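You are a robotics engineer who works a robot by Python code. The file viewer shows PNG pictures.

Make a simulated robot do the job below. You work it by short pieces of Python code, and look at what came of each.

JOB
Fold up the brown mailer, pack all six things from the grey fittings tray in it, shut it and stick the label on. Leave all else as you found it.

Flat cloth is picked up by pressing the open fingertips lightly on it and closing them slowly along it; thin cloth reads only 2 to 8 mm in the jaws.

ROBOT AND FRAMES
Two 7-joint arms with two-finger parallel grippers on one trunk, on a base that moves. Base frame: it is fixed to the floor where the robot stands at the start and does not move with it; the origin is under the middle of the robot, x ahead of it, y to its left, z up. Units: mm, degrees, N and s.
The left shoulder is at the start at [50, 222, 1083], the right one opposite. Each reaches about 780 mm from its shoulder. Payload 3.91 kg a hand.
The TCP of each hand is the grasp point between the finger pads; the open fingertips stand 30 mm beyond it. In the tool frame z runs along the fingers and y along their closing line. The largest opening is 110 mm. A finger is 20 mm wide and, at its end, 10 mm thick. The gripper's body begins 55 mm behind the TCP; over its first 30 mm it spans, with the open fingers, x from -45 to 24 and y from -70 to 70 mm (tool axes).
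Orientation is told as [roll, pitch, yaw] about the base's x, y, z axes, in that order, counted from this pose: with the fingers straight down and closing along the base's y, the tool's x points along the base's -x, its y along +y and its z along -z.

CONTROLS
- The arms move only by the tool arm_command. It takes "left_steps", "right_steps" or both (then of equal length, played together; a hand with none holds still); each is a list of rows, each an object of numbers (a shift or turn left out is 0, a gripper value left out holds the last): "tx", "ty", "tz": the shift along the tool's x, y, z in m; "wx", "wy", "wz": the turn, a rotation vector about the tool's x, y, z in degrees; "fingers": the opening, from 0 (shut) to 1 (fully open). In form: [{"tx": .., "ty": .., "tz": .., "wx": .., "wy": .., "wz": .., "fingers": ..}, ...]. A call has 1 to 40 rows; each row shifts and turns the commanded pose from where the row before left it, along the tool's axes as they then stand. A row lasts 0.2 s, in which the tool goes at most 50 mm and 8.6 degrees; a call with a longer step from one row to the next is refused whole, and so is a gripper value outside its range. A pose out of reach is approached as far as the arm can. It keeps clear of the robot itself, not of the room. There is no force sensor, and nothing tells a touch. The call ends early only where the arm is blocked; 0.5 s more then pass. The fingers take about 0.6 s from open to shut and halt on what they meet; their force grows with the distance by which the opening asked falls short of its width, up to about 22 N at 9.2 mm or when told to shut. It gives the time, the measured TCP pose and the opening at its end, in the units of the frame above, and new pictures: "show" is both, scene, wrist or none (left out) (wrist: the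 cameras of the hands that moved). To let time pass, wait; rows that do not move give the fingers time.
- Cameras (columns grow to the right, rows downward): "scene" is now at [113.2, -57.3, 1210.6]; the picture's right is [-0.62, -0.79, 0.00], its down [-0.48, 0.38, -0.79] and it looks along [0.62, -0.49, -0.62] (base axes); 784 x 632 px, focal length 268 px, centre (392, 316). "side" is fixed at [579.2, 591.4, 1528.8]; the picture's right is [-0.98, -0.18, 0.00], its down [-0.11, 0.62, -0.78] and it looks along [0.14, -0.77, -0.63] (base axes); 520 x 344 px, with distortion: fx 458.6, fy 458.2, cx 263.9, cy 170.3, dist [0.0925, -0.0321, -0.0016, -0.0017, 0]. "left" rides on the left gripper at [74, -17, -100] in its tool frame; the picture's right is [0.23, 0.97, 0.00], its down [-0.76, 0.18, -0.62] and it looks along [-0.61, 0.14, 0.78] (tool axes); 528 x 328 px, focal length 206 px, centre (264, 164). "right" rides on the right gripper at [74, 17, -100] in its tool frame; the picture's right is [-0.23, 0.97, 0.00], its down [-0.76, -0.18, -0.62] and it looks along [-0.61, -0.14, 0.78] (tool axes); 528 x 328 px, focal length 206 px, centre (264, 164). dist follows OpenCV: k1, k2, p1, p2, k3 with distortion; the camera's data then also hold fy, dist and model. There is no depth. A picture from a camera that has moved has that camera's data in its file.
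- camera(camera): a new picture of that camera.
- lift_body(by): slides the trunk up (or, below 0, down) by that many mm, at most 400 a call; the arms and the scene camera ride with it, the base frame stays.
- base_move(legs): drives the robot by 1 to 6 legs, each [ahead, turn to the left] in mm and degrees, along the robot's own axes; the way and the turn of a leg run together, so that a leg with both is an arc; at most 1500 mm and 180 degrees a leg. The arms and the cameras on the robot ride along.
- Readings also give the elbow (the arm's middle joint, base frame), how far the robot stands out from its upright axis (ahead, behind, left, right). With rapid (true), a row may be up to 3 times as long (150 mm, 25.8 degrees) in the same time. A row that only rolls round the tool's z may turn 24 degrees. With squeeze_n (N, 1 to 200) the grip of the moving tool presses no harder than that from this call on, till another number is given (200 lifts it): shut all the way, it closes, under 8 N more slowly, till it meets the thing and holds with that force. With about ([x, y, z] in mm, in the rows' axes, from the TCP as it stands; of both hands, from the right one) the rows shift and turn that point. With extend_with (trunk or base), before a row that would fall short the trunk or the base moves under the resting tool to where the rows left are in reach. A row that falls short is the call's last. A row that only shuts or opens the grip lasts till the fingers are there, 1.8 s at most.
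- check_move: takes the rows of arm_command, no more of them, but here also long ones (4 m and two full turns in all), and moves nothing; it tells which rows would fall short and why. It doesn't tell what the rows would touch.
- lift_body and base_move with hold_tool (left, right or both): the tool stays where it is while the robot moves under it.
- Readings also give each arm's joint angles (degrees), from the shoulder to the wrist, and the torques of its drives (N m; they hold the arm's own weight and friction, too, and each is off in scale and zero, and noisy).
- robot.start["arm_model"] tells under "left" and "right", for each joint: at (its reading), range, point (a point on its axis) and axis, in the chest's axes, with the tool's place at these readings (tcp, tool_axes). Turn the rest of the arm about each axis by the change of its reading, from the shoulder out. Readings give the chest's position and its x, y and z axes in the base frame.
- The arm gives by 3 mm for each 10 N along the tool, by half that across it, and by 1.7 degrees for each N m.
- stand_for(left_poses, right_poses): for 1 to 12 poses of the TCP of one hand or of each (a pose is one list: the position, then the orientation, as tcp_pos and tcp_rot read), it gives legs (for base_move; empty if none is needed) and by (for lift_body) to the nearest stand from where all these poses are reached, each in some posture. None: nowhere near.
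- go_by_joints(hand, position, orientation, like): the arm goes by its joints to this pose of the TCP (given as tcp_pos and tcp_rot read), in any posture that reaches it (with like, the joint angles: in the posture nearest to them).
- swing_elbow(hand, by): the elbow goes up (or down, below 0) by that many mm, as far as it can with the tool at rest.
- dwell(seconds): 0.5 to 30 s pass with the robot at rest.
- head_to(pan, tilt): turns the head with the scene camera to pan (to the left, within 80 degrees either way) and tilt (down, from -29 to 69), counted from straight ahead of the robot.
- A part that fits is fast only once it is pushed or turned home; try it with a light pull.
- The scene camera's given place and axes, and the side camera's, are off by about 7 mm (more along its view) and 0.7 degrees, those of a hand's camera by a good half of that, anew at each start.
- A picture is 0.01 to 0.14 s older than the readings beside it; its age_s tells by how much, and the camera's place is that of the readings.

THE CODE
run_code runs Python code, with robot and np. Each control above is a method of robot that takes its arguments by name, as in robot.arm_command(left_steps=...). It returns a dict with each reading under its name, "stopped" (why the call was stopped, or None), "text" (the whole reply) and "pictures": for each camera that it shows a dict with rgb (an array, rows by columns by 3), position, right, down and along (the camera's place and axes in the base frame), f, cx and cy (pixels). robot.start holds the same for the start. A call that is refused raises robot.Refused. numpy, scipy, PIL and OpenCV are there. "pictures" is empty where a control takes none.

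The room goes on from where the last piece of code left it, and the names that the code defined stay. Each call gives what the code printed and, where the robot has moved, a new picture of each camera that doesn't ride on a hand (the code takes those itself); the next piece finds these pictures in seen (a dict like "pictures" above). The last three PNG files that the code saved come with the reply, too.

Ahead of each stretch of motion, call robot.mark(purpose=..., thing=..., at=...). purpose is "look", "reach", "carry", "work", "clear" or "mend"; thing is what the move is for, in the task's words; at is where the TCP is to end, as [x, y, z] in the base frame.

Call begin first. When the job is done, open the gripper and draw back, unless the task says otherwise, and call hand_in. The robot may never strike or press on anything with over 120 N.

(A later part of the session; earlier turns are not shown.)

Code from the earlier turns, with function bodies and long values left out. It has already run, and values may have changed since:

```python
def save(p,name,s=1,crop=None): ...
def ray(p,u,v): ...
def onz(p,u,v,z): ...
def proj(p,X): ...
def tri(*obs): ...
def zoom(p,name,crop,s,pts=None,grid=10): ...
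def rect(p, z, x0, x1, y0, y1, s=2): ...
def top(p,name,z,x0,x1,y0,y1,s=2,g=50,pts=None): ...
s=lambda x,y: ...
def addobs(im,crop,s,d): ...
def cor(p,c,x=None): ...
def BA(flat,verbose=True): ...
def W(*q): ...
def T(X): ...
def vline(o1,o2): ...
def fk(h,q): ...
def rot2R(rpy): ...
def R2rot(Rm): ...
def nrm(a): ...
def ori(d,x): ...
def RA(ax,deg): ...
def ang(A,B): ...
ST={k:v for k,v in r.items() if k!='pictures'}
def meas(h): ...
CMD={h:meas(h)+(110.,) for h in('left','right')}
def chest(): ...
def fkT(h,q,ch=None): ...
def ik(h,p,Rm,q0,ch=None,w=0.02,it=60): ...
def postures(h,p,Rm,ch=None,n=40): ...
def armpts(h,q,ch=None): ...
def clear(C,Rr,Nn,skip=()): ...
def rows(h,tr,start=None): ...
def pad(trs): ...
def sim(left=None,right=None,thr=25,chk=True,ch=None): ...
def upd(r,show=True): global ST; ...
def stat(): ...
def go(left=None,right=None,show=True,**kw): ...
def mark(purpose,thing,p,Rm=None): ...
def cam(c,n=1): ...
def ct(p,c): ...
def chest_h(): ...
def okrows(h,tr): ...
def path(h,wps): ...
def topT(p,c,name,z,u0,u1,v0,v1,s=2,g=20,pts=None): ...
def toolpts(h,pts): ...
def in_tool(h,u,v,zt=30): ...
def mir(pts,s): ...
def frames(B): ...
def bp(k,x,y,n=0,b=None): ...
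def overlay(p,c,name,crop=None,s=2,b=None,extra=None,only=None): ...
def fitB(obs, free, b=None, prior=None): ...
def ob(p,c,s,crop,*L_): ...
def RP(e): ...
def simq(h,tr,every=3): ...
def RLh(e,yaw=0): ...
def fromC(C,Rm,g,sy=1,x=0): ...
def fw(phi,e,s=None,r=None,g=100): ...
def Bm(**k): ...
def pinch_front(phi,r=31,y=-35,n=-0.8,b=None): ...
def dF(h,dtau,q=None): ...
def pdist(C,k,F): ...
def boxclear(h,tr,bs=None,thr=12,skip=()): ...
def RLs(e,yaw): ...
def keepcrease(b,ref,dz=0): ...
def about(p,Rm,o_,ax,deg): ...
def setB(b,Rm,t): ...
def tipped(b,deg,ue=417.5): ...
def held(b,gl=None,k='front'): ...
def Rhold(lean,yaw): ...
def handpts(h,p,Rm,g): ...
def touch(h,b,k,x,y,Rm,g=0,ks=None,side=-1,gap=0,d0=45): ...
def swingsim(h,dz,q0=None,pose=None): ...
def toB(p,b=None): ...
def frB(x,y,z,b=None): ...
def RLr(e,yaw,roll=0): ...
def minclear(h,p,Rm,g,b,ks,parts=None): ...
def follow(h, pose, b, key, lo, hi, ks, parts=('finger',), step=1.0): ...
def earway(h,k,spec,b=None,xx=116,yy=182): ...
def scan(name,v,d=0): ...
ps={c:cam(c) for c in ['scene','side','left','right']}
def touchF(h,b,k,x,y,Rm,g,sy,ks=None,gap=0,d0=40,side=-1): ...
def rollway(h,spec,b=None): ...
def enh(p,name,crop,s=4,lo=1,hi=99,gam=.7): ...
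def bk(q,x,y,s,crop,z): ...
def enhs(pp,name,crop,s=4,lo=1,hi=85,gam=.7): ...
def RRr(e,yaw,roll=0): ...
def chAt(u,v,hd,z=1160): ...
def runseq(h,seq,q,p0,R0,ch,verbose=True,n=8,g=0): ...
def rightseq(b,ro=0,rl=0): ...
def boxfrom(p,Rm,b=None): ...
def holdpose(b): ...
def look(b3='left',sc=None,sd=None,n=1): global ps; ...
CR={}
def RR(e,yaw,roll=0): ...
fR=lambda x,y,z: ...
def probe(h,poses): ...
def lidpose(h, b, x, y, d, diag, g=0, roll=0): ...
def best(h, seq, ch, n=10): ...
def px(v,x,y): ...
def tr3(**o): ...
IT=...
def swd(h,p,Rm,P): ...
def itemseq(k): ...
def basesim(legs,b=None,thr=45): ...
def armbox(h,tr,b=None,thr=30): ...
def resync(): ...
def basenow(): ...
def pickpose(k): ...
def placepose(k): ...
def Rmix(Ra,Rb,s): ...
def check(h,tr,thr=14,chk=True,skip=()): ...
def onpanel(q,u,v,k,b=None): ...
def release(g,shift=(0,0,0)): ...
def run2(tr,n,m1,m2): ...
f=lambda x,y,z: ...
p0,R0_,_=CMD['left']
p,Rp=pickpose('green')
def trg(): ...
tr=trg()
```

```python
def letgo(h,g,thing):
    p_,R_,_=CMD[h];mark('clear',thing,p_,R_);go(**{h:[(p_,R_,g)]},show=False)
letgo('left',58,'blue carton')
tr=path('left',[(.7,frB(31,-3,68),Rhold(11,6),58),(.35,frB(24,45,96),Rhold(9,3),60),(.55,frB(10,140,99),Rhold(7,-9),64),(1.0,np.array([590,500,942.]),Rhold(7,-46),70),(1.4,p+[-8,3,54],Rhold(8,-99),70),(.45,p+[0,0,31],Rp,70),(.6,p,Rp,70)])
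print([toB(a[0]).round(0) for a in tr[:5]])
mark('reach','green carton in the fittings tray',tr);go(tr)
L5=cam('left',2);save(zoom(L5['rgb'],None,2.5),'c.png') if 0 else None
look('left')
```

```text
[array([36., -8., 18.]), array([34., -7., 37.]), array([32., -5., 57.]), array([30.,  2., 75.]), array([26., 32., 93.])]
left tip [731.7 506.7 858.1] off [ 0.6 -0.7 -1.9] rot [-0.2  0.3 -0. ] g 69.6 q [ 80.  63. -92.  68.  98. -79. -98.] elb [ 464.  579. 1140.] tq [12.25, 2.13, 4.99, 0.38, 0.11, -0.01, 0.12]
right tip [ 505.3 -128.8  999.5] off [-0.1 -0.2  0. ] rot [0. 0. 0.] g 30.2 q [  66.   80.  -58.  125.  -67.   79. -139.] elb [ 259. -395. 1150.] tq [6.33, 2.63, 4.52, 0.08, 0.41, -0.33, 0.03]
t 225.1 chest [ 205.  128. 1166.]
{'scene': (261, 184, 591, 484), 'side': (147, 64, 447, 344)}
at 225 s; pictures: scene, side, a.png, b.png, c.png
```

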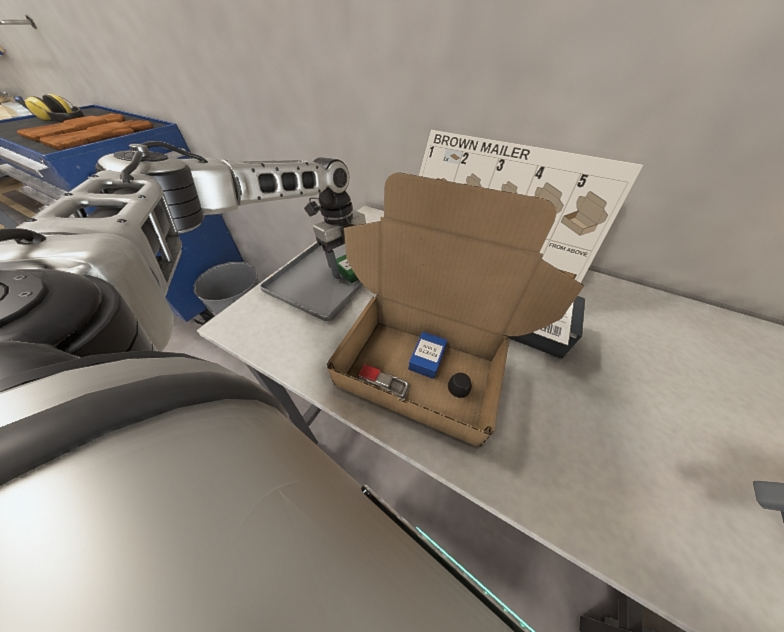

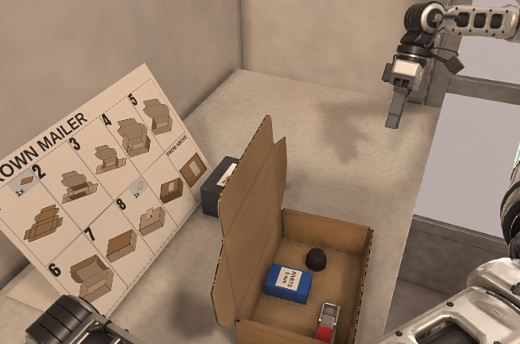

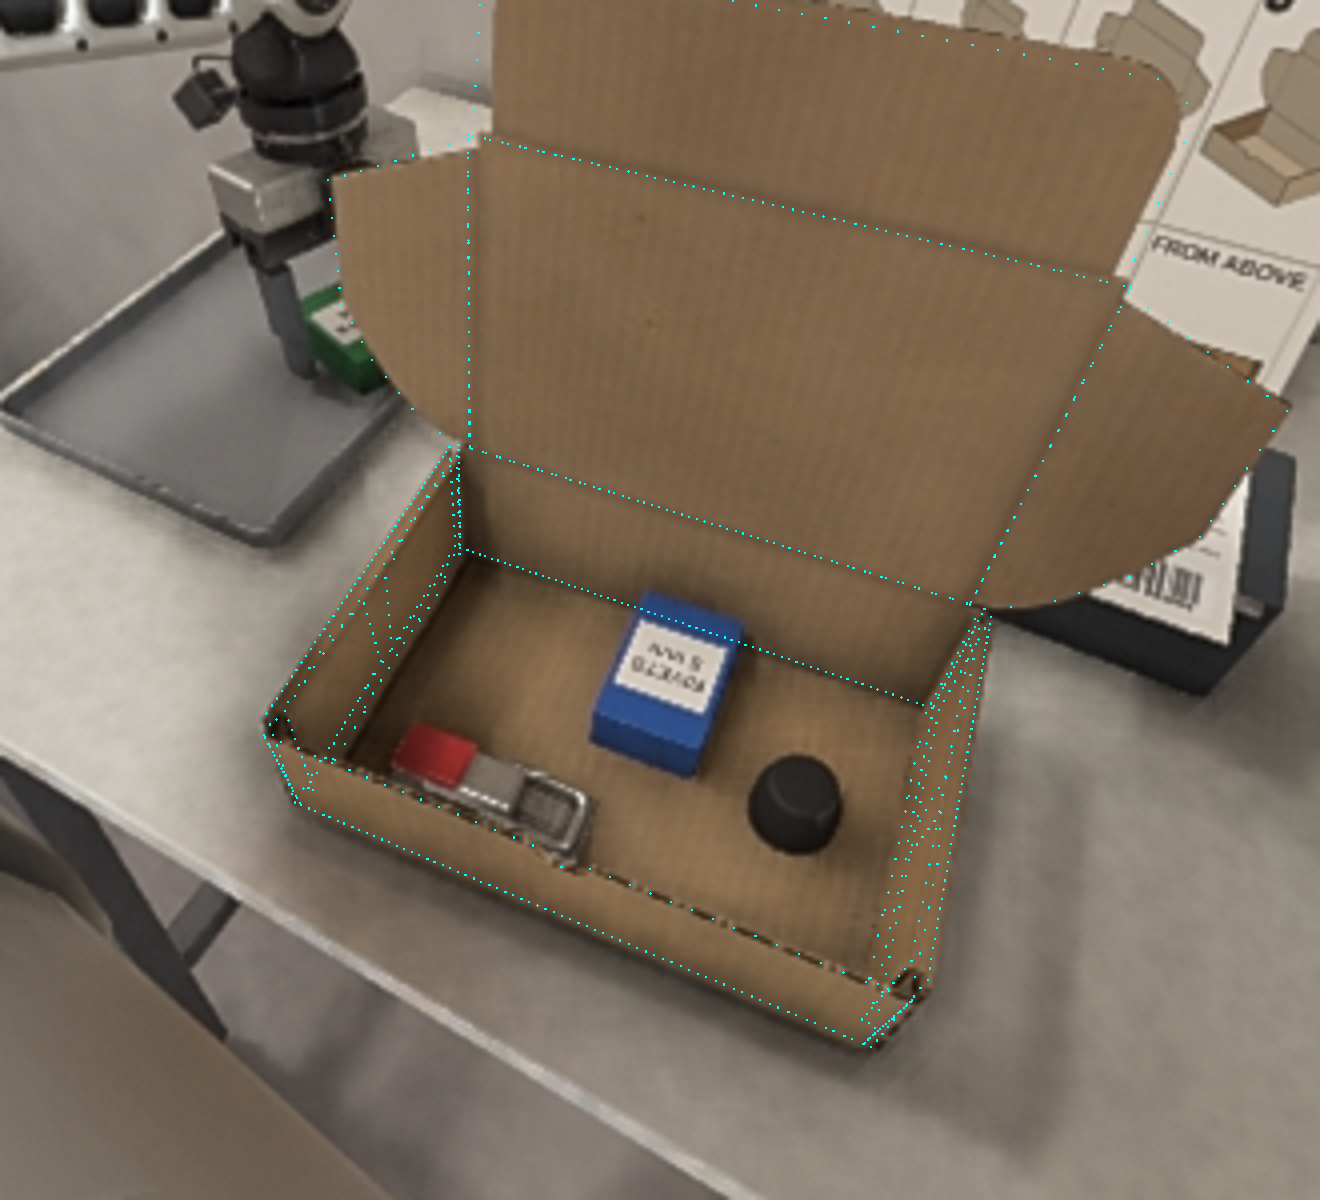

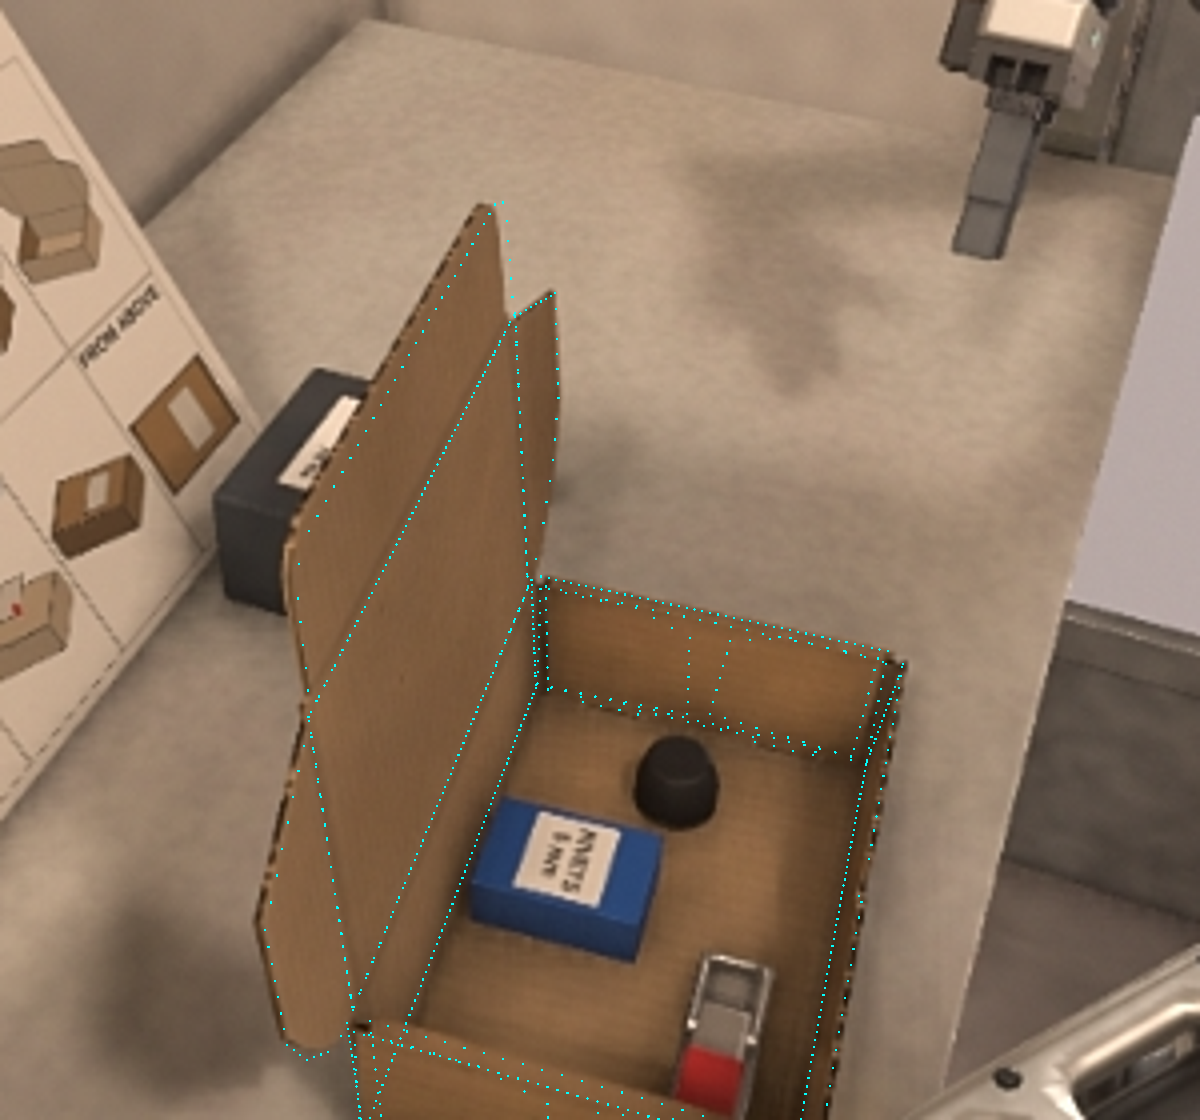

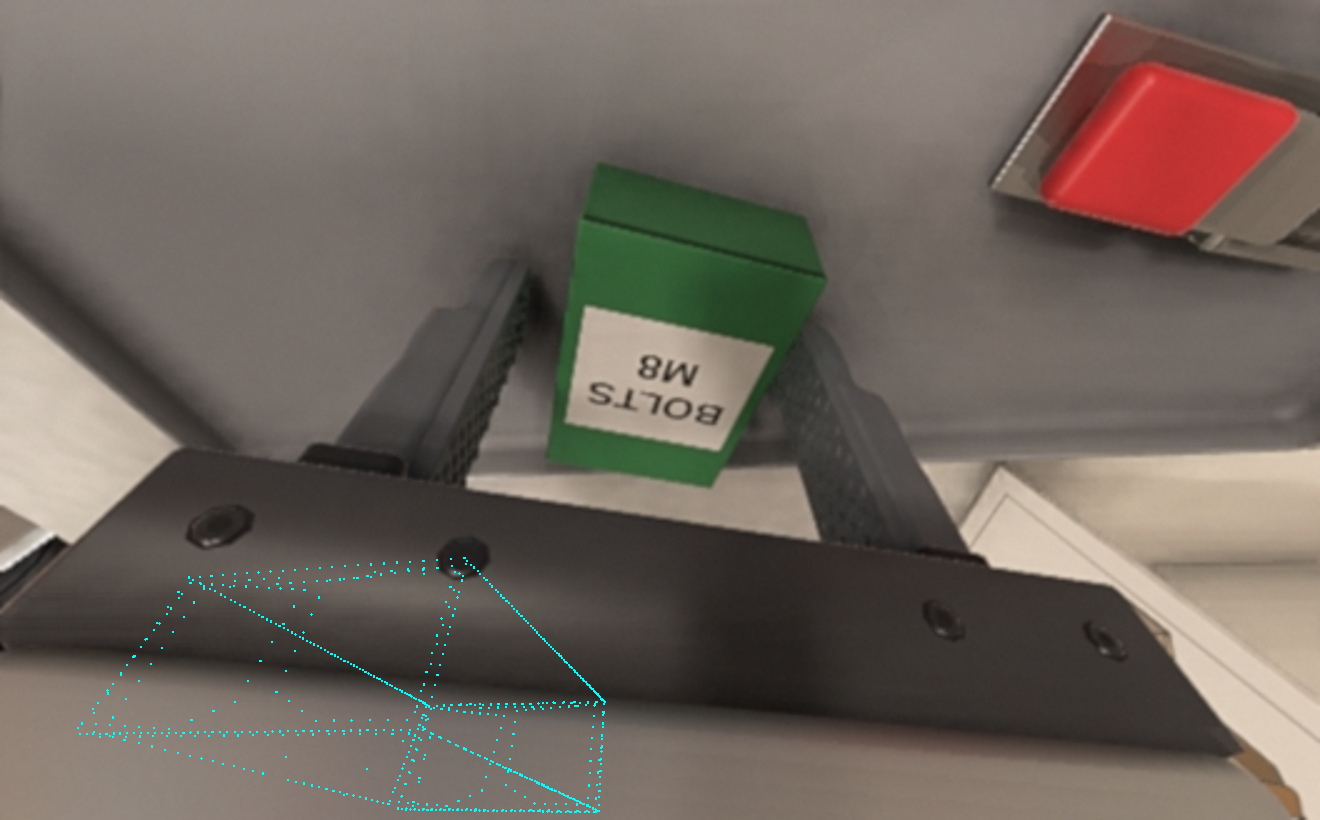

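```python
L5=ps['left'];q5=ct(L5,'left')
f=lambda x,y,z:onz(q5,x/2.5-.5,y/2.5-.5,z)
P=[f(582,217,881.5),f(826,279,881.5),f(712,488,881.5),f(547,459,881.5)];print(np.array(P).round(1),np.mean(P,0).round(1))
a,b,c=f(1107,14,855.5),f(991,186,855.5),f(1318,76,855.5);d=f(1318,267,855.5)
print('latch',a.round(1),b.round(1),np.linalg.norm(a-b).round(1),np.degrees(np.arctan2(*(c-a)[1::-1])).round(1),np.degrees(np.arctan2(*(d-b)[1::-1])).round(1),np.degrees(np.arctan2(*(a-b)[1::-1])).round(1)-90)
# gripped pose relative to the carton
IT['green']['dz']=-2.0
pq,Rq=placepose('green');g=0
tr=[(p,Rp,0)]
CM=dict(CMD);CMD['left']=(p,Rp,0)
tr=path('left',[(.5,p+[-2,0,38],Rhold(8,-106),g),(1.5,np.array([590,502,942.]),Rhold(7,-48),g),(1.1,frB(12,145,100),Rhold(7,-7),g),(.6,frB(35,68,90),Rhold(8,6),g),(.5,pq+[0,0,30],Rq,g),(.6,pq,Rq,g)])
trc=[(a,b_,50) for a,b_,_ in tr];check('left',trc,thr=25,chk=False);CMD.update(CM)
for a in tr: print(toB(a[0]).round(0),end=' ')
```

```text
[[721.9 551.5 881.5]
 [768.3 535.  881.5]
 [744.1 463.9 881.5]
 [697.1 480.5 881.5]] [732.8 507.7 881.5]
latch [817.4 569.4 855.5] [808.2 539.4 855.5] 31.3 -16.8 -17.2 -17.0
left slowed 1.18
left vs box {('outL', 'finger'): (20.0, 28), ('inL', 'finger'): (14.0, 27), ('lid', 'body'): (19.1, 28), ('dL', 'body'): (18.4, 28), ('inL', 'body'): (13.2, 28), ('outL', 'body'): (13.5, 28)}
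left arm vs box {}
n 29 near {('left', 'table', 'finger'): (np.float64(7.3), 28)} hands (np.float64(340.0), 'body', 'finger', 25)
left q [ 78.  60. -97. 129.  66. -80.  85.] elbow [ 472.  570. 1129.] max step 28 8.1
[205. 254.  17.] [205. 254.  33.] [204. 254.  45.] [199. 255.  52.] [188. 256.  59.] [173. 257.  65.] [154. 258.  70.] [133. 260.  75.] [113. 261.  79.] [ 94. 263.  83.] [ 77. 263.  86.] [ 65. 263.  89.] [ 56. 259.  91.] [ 47. 247.  94.] [ 37. 229.  96.] [ 28. 207.  98.] [ 20. 183.  99.] [ 14. 160. 100.] [ 12. 139. 100.] [ 17. 114.  99.] [26. 87. 96.] [34. 70. 92.] [36. 67. 83.] [37. 65. 62.] [37. 64. 40.] [37. 64. 28.] [37. 64. 17.] [37. 64.  9.] [37. 64.  5.]
at 225 s; pictures: none, as the robot has not moved
```

```python
IT['latch2'].update(c=(851,542.7),yaw=-17)
def grip(h,thing,g=0,**kw):
    p_,R_,_=CMD[h];mark('reach',thing,p_,R_);go(**{h:[(p_,R_,g)]},show=False,**kw);print('grip',ST[h+'_grip_width'])
grip('left','green carton')
if 45<ST['left_grip_width']<53:
    tr=path('left',[(.5,p+[-2,0,38],Rhold(8,-105),g),(1.7,np.array([590,502,942.]),Rhold(7,-48),g),(1.25,frB(12,145,100),Rhold(7,-7),g),(.6,frB(35,68,90),Rhold(8,6),g),(.5,pq+[0,0,30],Rq,g),(.6,pq,Rq,g)])
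    t=robot.check_move(left_steps=rows('left',tr))['text'];print(t)
    if 'every row' in t:
        mark('carry','green carton from the fittings tray',tr);go(tr)
look('left')
```

```text
grip 49.7
every row is in reach
left tip [583.6 299.9 858.7] off [ 0.4 -0.9  0.7] rot [-0.4 -0.1 -0.4] g 49.7 q [ 79.  60. -98. 129.  67. -79.  84.] elb [ 471.  571. 1132.] tq [9.67, 0.65, 4.59, 1.46, -0.06, 0.16, 0.02]
right tip [ 505.1 -128.8  999.6] off [-0.2 -0.3  0.1] rot [0. 0. 0.] g 30.2 q [  68.   80.  -61.  125.  -66.   78. -140.] elb [ 259. -393. 1148.] tq [6.29, 2.37, 4.54, -0.01, 0.36, -0.37, 0.01]
t 231.6 chest [ 204.  129. 1164.]
{'scene': (261, 183, 591, 483), 'side': (147, 64, 447, 344)}
at 232 s; pictures: scene, side, a.png, b.png, c.png
```

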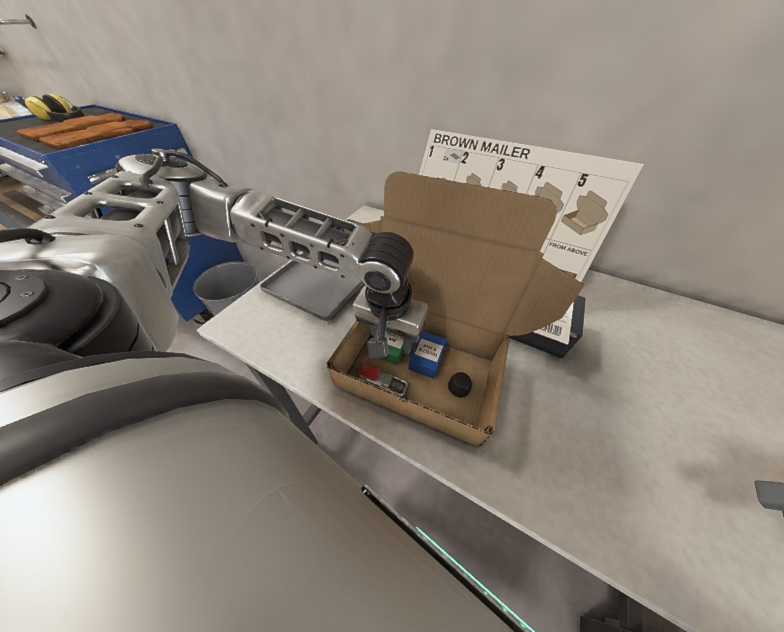

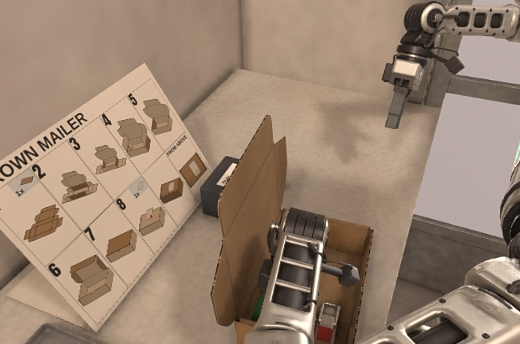

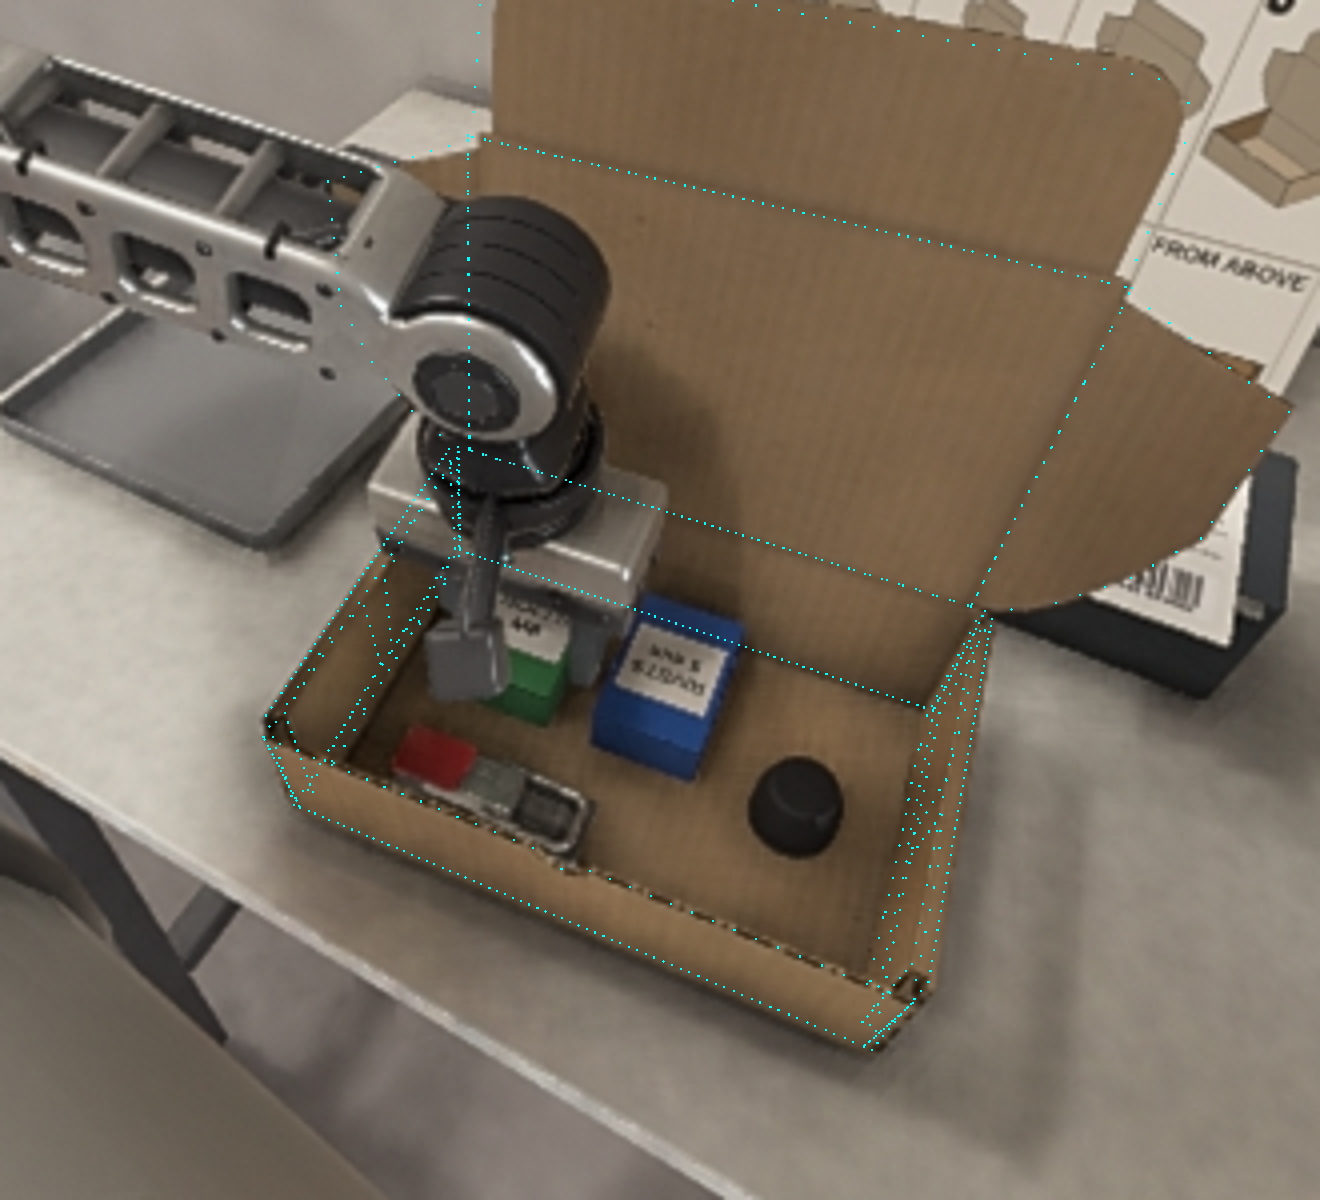

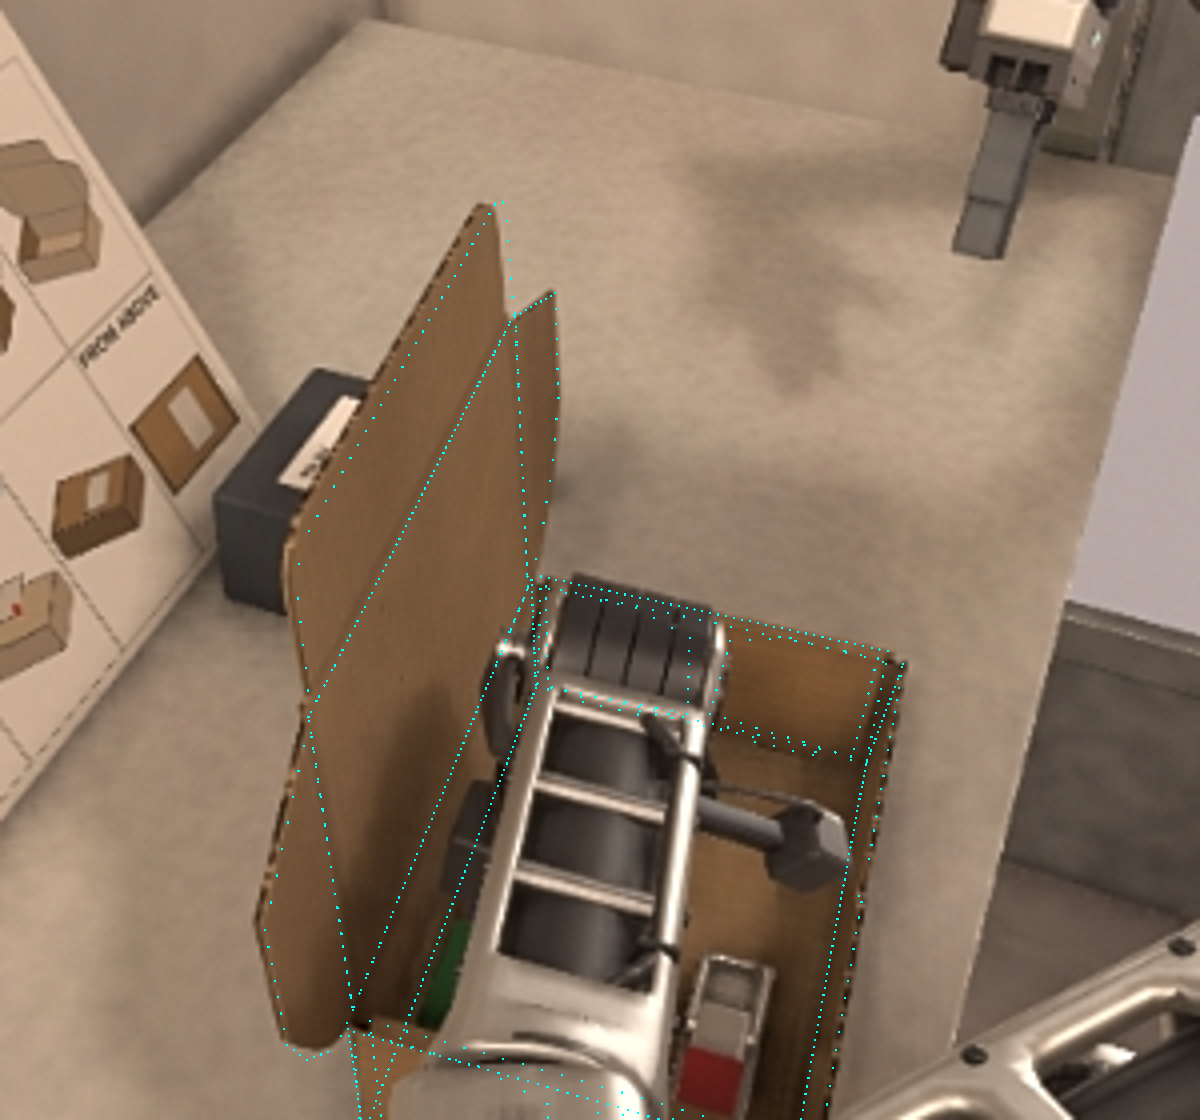

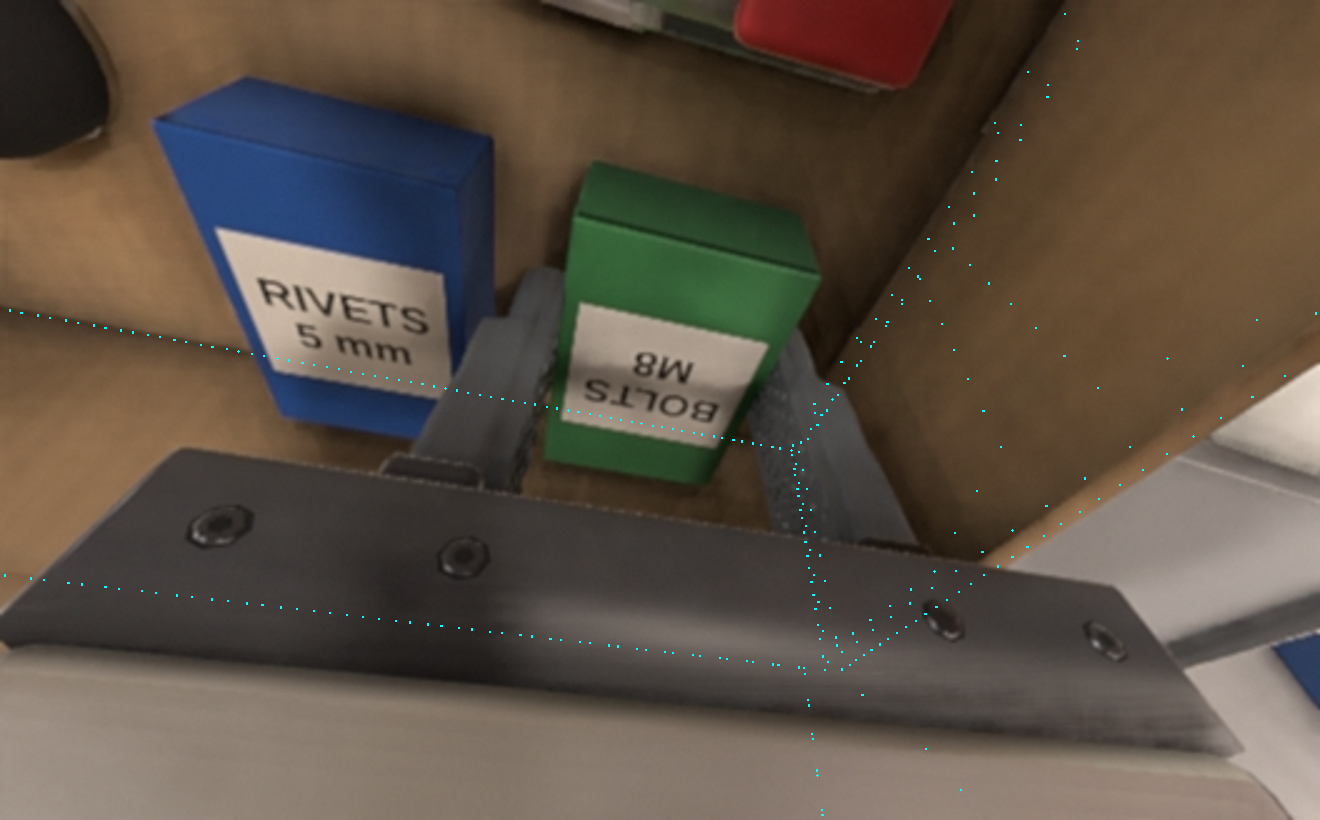

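```python
qs=ct(ps['side'],'side');qc=ct(ps['scene'],'scene');ql=ct(ps['left'],'left')
print('latch1 wire end',bk(qs,703,955,4,CR['side'],862),bk(qs,775,968,4,CR['side'],862),bk(qc,594,805,4,CR['scene'],855))
print('foot1',bk(qc,796,812,4,CR['scene'],856),bk(qc,802,795,4,CR['scene'],880),bk(ql,110,100,2.5,(0,0),855),bk(ql,20,157,2.5,(0,0),860))
print('blue',bk(ql,247,77,2.5,(0,0),853),bk(ql,494,138,2.5,(0,0),853))
IT['latch2'].update(spot=(-43,-47),z=858.3,dz=-.5,g=44)
p,Rp=pickpose('latch2');p0,R0_,_=CMD['left'];CM=dict(CMD);CMD['left']=(p0,R0_,58)
def trl():return path('left',[(.7,frB(34,64,72),Rhold(8,6),58),(.3,frB(26,85,97),Rhold(7,5),56),(.35,frB(14,145,100),Rhold(7,2),52),(.7,np.array([585,505,942.]),Rhold(8,-6),48),(1.3,p+[-22,3,42],Rhold(13,-16),46),(.35,p+[-3,0,20],Rp,46),(.5,p,Rp,46)])
tr=trl();check('left',tr,thr=25,chk=True);simq('left',tr,4);CMD.update(CM)
for a in tr: print(toB(a[0]).round(0),end=' ')
```

```text
latch1 wire end [-30.2   9.9   9. ] [-60.5   6.9   9. ] [-29.9   5.8   2. ]
foot1 [  2.1 -77.3   3. ] [ -3.2 -76.2  27. ] [ 10.  -59.1   2. ] [ 25.1 -80.2   7. ]
blue [ -0.7 -30.3   0. ] [-0.8 19.6  0. ]
left slowed 1.03
left vs box {('lid', 'body'): (20.0, 0), ('outL', 'finger'): (18.2, 0), ('inL', 'finger'): (12.9, 0), ('dL', 'body'): (18.7, 9)}
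left arm vs box {}
n 22 near {('left', 'table', 'finger'): (np.float64(6.9), 21), ('left', 'tray', 'finger'): (np.float64(3.4), 21)} hands (np.float64(339.6), 'body', 'finger', 1)
left q [ 79.  46. -90.  35.  97. -67. -23.] elbow [ 519.  517. 1123.] max step 47 2.3
every row is in reach
0 [583. 301. 870.] [ 81.  60. -97. 129.  69. -81.  85.] elb [ 471.  571. 1135.] 0.0
4 [572. 316. 948.] [ 90.  66. -90. 134.  84. -89.  80.] elb [ 452.  587. 1165.] 0.0
8 [563. 456. 949.] [ 90.  95. -90. 131.  86. -85.  41.] elb [ 312.  640. 1164.] 0.0
12 [654. 527. 932.] [ 89.  87. -92. 105.  87. -78.  15.] elb [ 349.  634. 1163.] 0.0
16 [818. 545. 905.] [ 85.  57. -91.  55.  94. -72. -12.] elb [ 485.  560. 1149.] 0.0
20 [851. 543. 863.] [ 80.  47. -90.  36.  97. -67. -22.] elb [ 518.  519. 1125.] 0.0
21 [851. 543. 858.] [ 79.  46. -90.  35.  97. -67. -23.] elb [ 519.  517. 1123.] 0.0
[37. 64. 17.] [36. 64. 37.] [35. 64. 59.] [33. 65. 78.] [27. 80. 95.] [ 19. 106.  99.] [ 14. 143. 100.] [ 21. 180.  99.] [ 33. 220.  96.] [ 49. 253.  92.] [ 65. 269.  88.] [ 92. 276.  84.] [131. 281.  79.] [177. 283.  73.] [224. 284.  67.] [265. 284.  60.] [296. 283.  52.] [313. 281.  43.] [324. 277.  29.] [327. 277.  19.] [328. 277.  10.] [329. 277.   5.]
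at 232 s; pictures: scene, side
```

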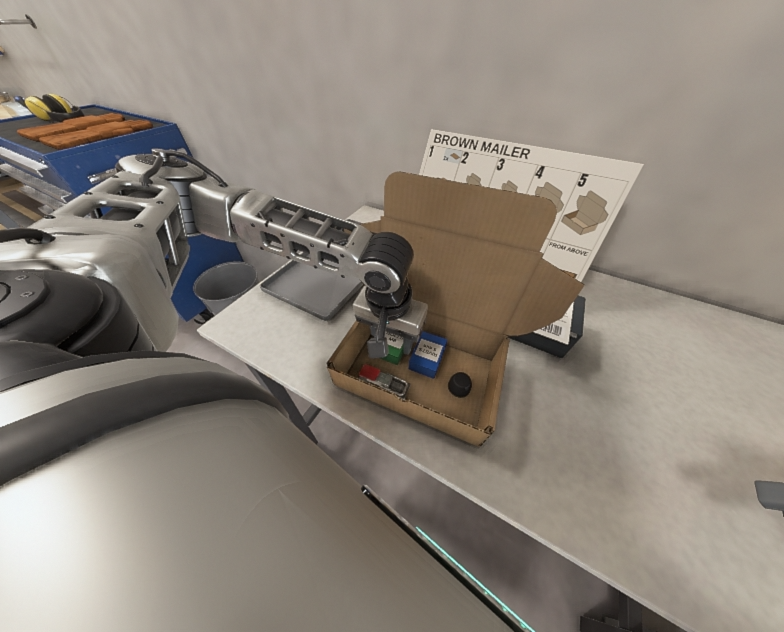

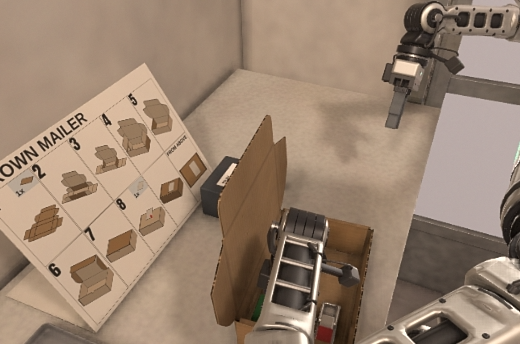

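```python
IT['latch2'].update(z=859);p,Rp=pickpose('latch2')
letgo('left',57,'green carton')
tr=trl();mark('reach','second latch in the fittings tray',tr);go(tr);look('left')
```

```text
left slowed 1.03
left tip [850.4 541.2 856.6] off [-0.6 -1.5 -2.4] rot [ 0.1 -0.   0. ] g 47.0 q [ 78.  46. -88.  36.  96. -67. -22.] elb [ 521.  519. 1126.] tq [14.98, 1.96, 3.44, 0.46, 0.07, 0.14, 0.11]
right tip [ 505.3 -128.8  999.5] off [-0.1 -0.2  0. ] rot [0. 0. 0.] g 30.2 q [  66.   80.  -59.  125.  -67.   79. -139.] elb [ 262. -393. 1148.] tq [6.27, 2.76, 4.57, 0.06, 0.41, -0.34, 0.01]
t 236.9 chest [ 205.  130. 1167.]
{'scene': (261, 184, 591, 484), 'side': (147, 64, 447, 344)}
at 237 s; pictures: scene, side, a.png, b.png, c.png
```

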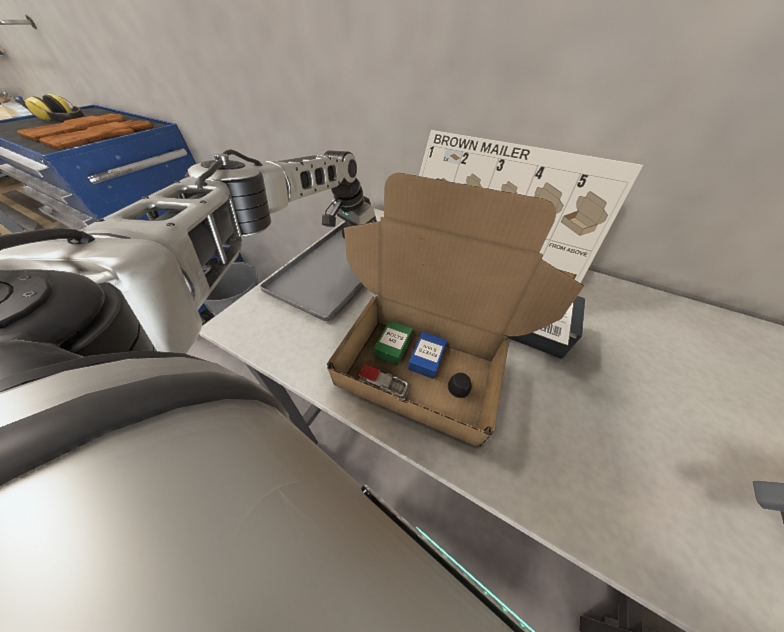

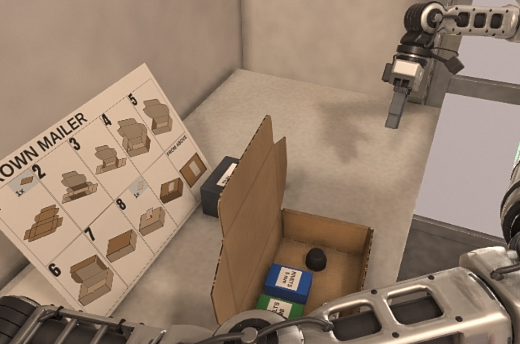

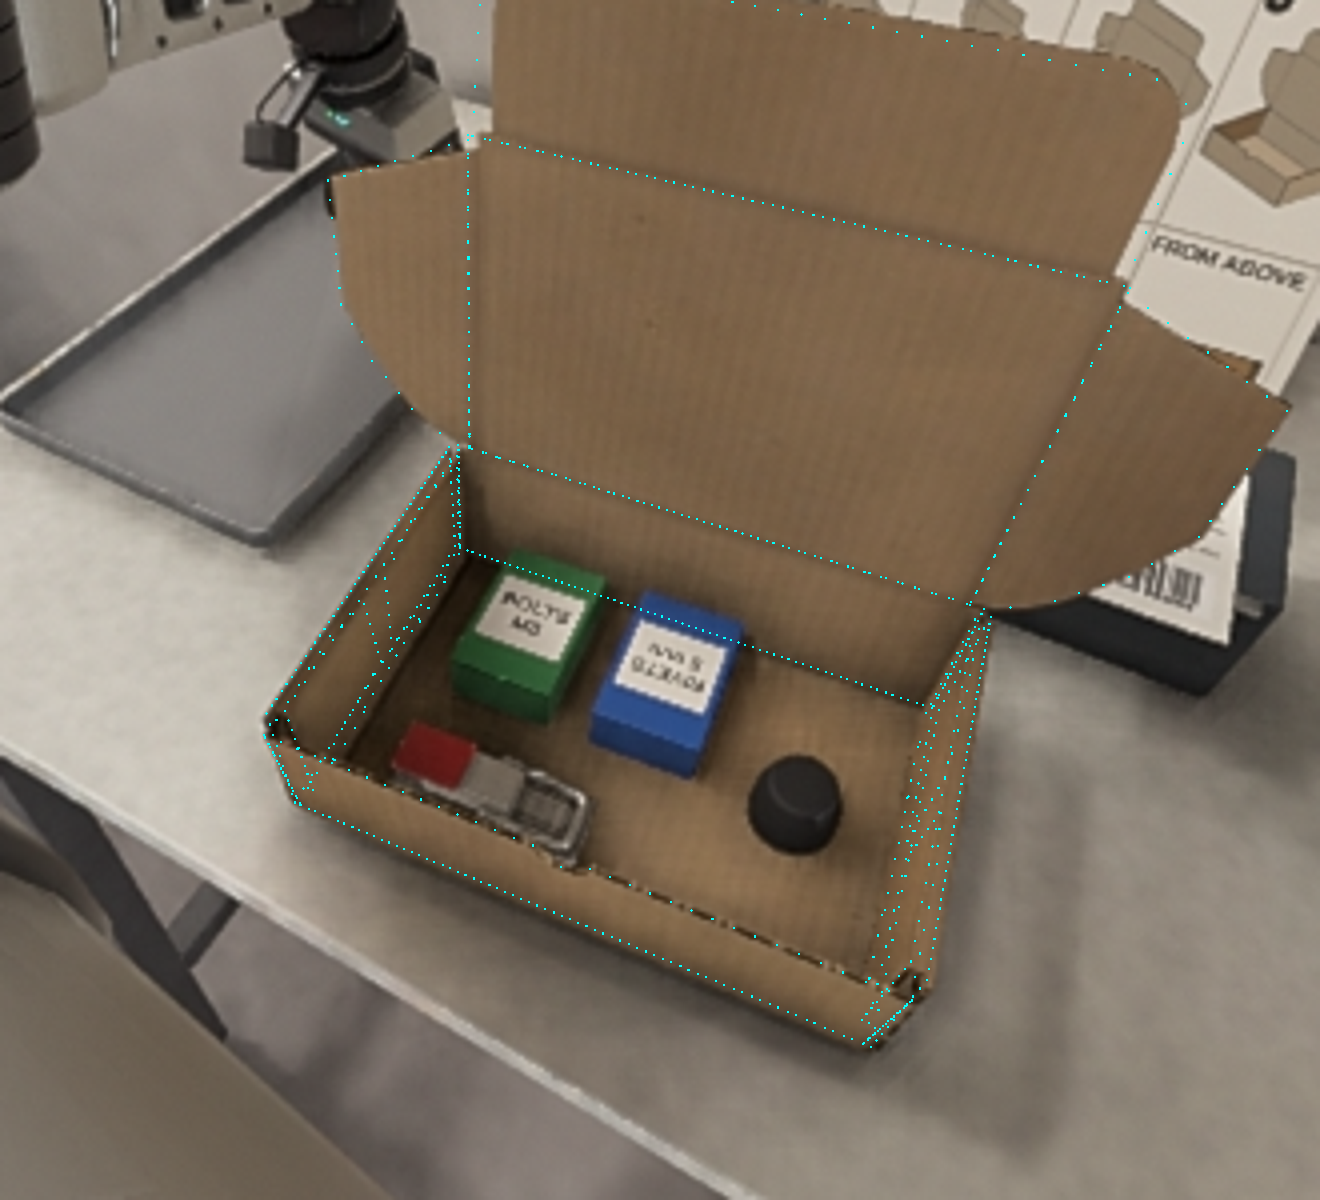

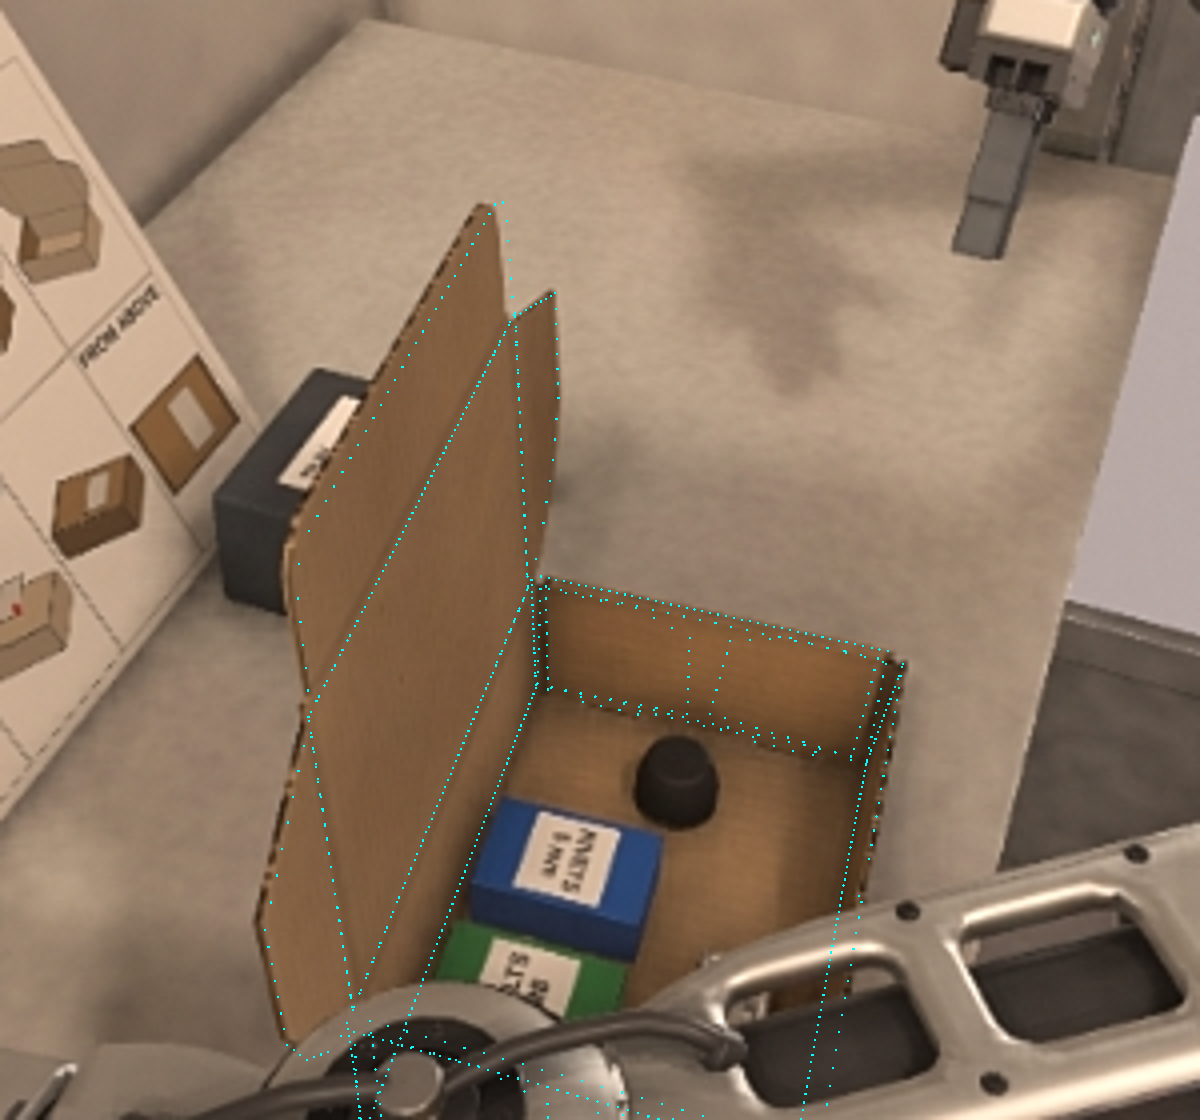

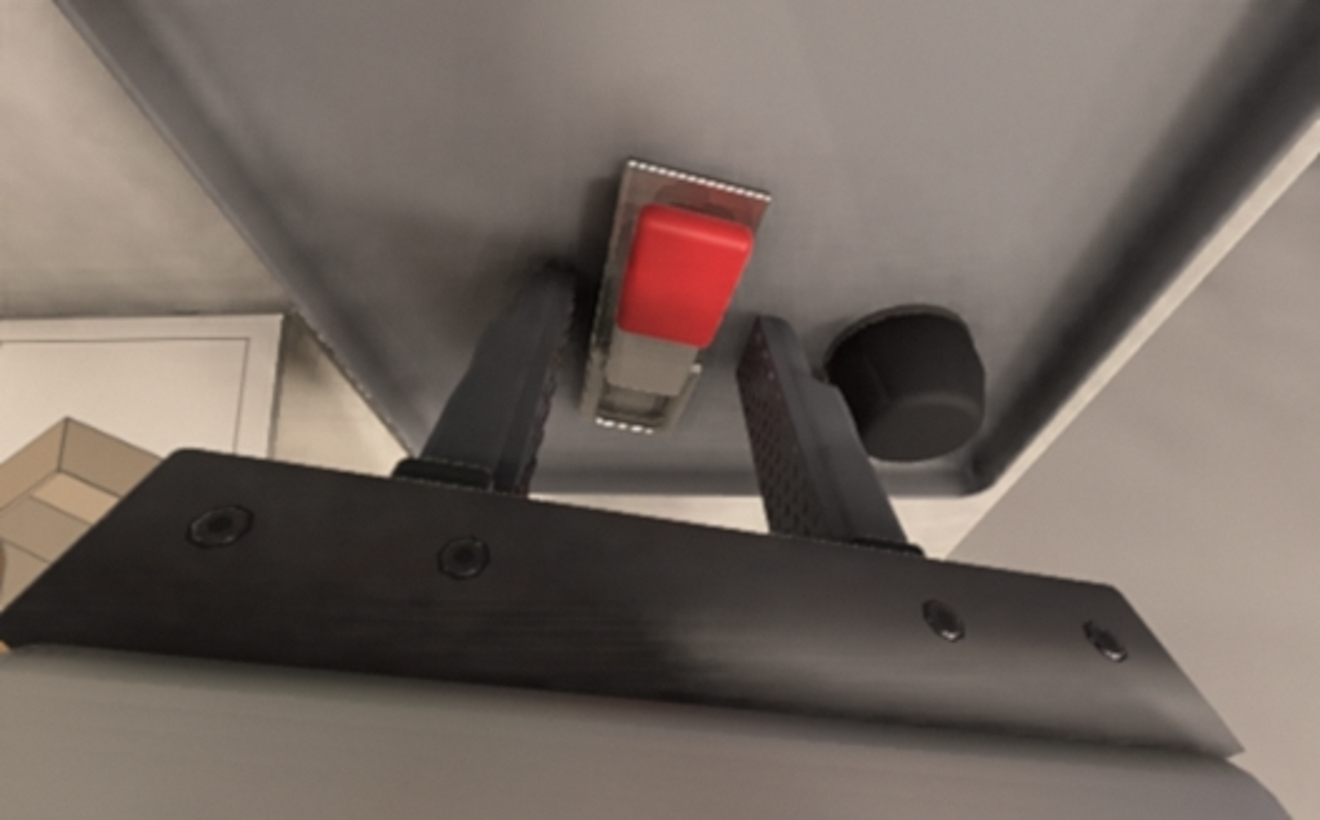

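```python
L6=ps['left'];q6=ct(L6,'left')
f=lambda x,y,z:onz(q6,x/2.5-.5,y/2.5-.5,z)
print('latch',[f(*a,855.5).round(1) for a in[(629,160),(771,195),(582,417),(668,437)]])
from scipy.optimize import least_squares
def circ(P):
    P=np.array(P)[:,:2];r=least_squares(lambda c:np.linalg.norm(P-c[:2],axis=1)-c[2],[*P.mean(0),15]);return r.x.round(1),np.abs(r.fun).max().round(1)
print('base',circ([f(*a,854) for a in[(826,355),(836,333),(870,311),(915,303),(950,311),(968,328)]]))
for z in(878,881,884):print('top',z,circ([f(*a,z) for a in[(868,440),(875,415),(905,397),(945,393),(975,405),(980,425),(955,450),(915,461),(880,457)]]))
IT['latch2'].update(dz=-2.7,spot=(-43,-46))
pq,Rq=placepose('latch2');CM=dict(CMD);CMD['left']=(p,Rp,0);g=0
def trc_():return path('left',[(.5,p+[-8,0,36],Rhold(14,-18),g),(1.4,np.array([590,505,942.]),Rhold(10,-40),g),(.8,frB(-10,145,102),Rhold(10,-64),g),(1.1,frB(-40,-25,92),Rhold(14,-83),g),(.55,pq+[0,1,34],Rq,g),(.6,pq,Rq,g)])
tr=trc_();trc=[(a,b_,30) for a,b_,_ in tr];trc[-1]=(pq,Rq,38);check('left',trc,thr=25,chk=True);simq('left',tr,3);CMD.update(CM)
for a in tr: print(toB(a[0]).round(0),end=' ')
```

```text
latch [array([805.9, 540.8, 855.5]), array([814.6, 570.5, 855.5]), array([893. , 514.5, 855.5]), array([904.8, 543.4, 855.5])]
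base (array([865.3, 610.1,  19.1]), np.float64(0.4))
top 878 (array([869.1, 613.1,  14.8]), np.float64(1.5))
top 881 (array([864.9, 611.1,  14.3]), np.float64(1.4))
top 884 (array([860.8, 609. ,  13.7]), np.float64(1.4))
left vs box {('dL', 'body'): (18.3, 12), ('front', 'finger'): (8.1, 24), ('front', 'body'): (12.0, 24)}
left arm vs box {}
n 25 near {('left', 'table', 'finger'): (np.float64(4.9), 24)} hands (np.float64(269.3), 'body', 'finger', 21)
left q [ 76.  47. -98. 133.  67. -69.  11.] elbow [ 514.  522. 1111.] max step 48 6.7
every row is in reach
0 [849. 543. 871.] [ 80.  48. -89.  38.  96. -68. -21.] elb [ 515.  525. 1130.] 0.0
3 [815. 541. 908.] [ 84.  59. -89.  58.  93. -71. -15.] elb [ 479.  567. 1150.] 0.0
6 [686. 527. 929.] [ 86.  83. -90.  97.  91. -75.  -9.] elb [ 371.  629. 1163.] 0.0
9 [582. 499. 944.] [ 87.  99. -89. 120.  92. -79. -14.] elb [ 290.  643. 1169.] 0.0
12 [532. 398. 954.] [ 89.  94. -88. 138.  93. -81. -10.] elb [ 315.  641. 1168.] 0.0
15 [521. 291. 953.] [ 88.  73. -88. 142.  90. -79.   1.] elb [ 419.  609. 1165.] 0.0
18 [516. 207. 946.] [ 87.  54. -89. 139.  86. -77.   9.] elb [ 499.  548. 1157.] 0.0
21 [515. 184. 890.] [ 80.  48. -95. 135.  74. -72.  12.] elb [ 516.  525. 1128.] 0.0
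24 [515. 183. 856.] [ 76.  47. -98. 133.  67. -69.  11.] elb [ 514.  522. 1111.] 0.0
[327. 277.  18.] [323. 277.  35.] [316. 278.  46.] [292. 278.  55.] [255. 279.  63.] [210. 279.  70.] [162. 278.  76.] [117. 275.  82.] [ 81. 270.  86.] [ 56. 262.  91.] [ 34. 238.  95.] [ 13. 203.  99.] [ -4. 166. 101.] [-13. 133. 102.] [-20.  98. 101.] [-26.  61. 100.] [-32.  26.  98.] [-37.  -3.  96.] [-40. -23.  93.] [-41. -33.  82.] [-42. -42.  58.] [-43. -45.  37.] [-43. -46.  22.] [-43. -46.   9.] [-43. -46.   3.]
at 237 s; pictures: scene, side
```

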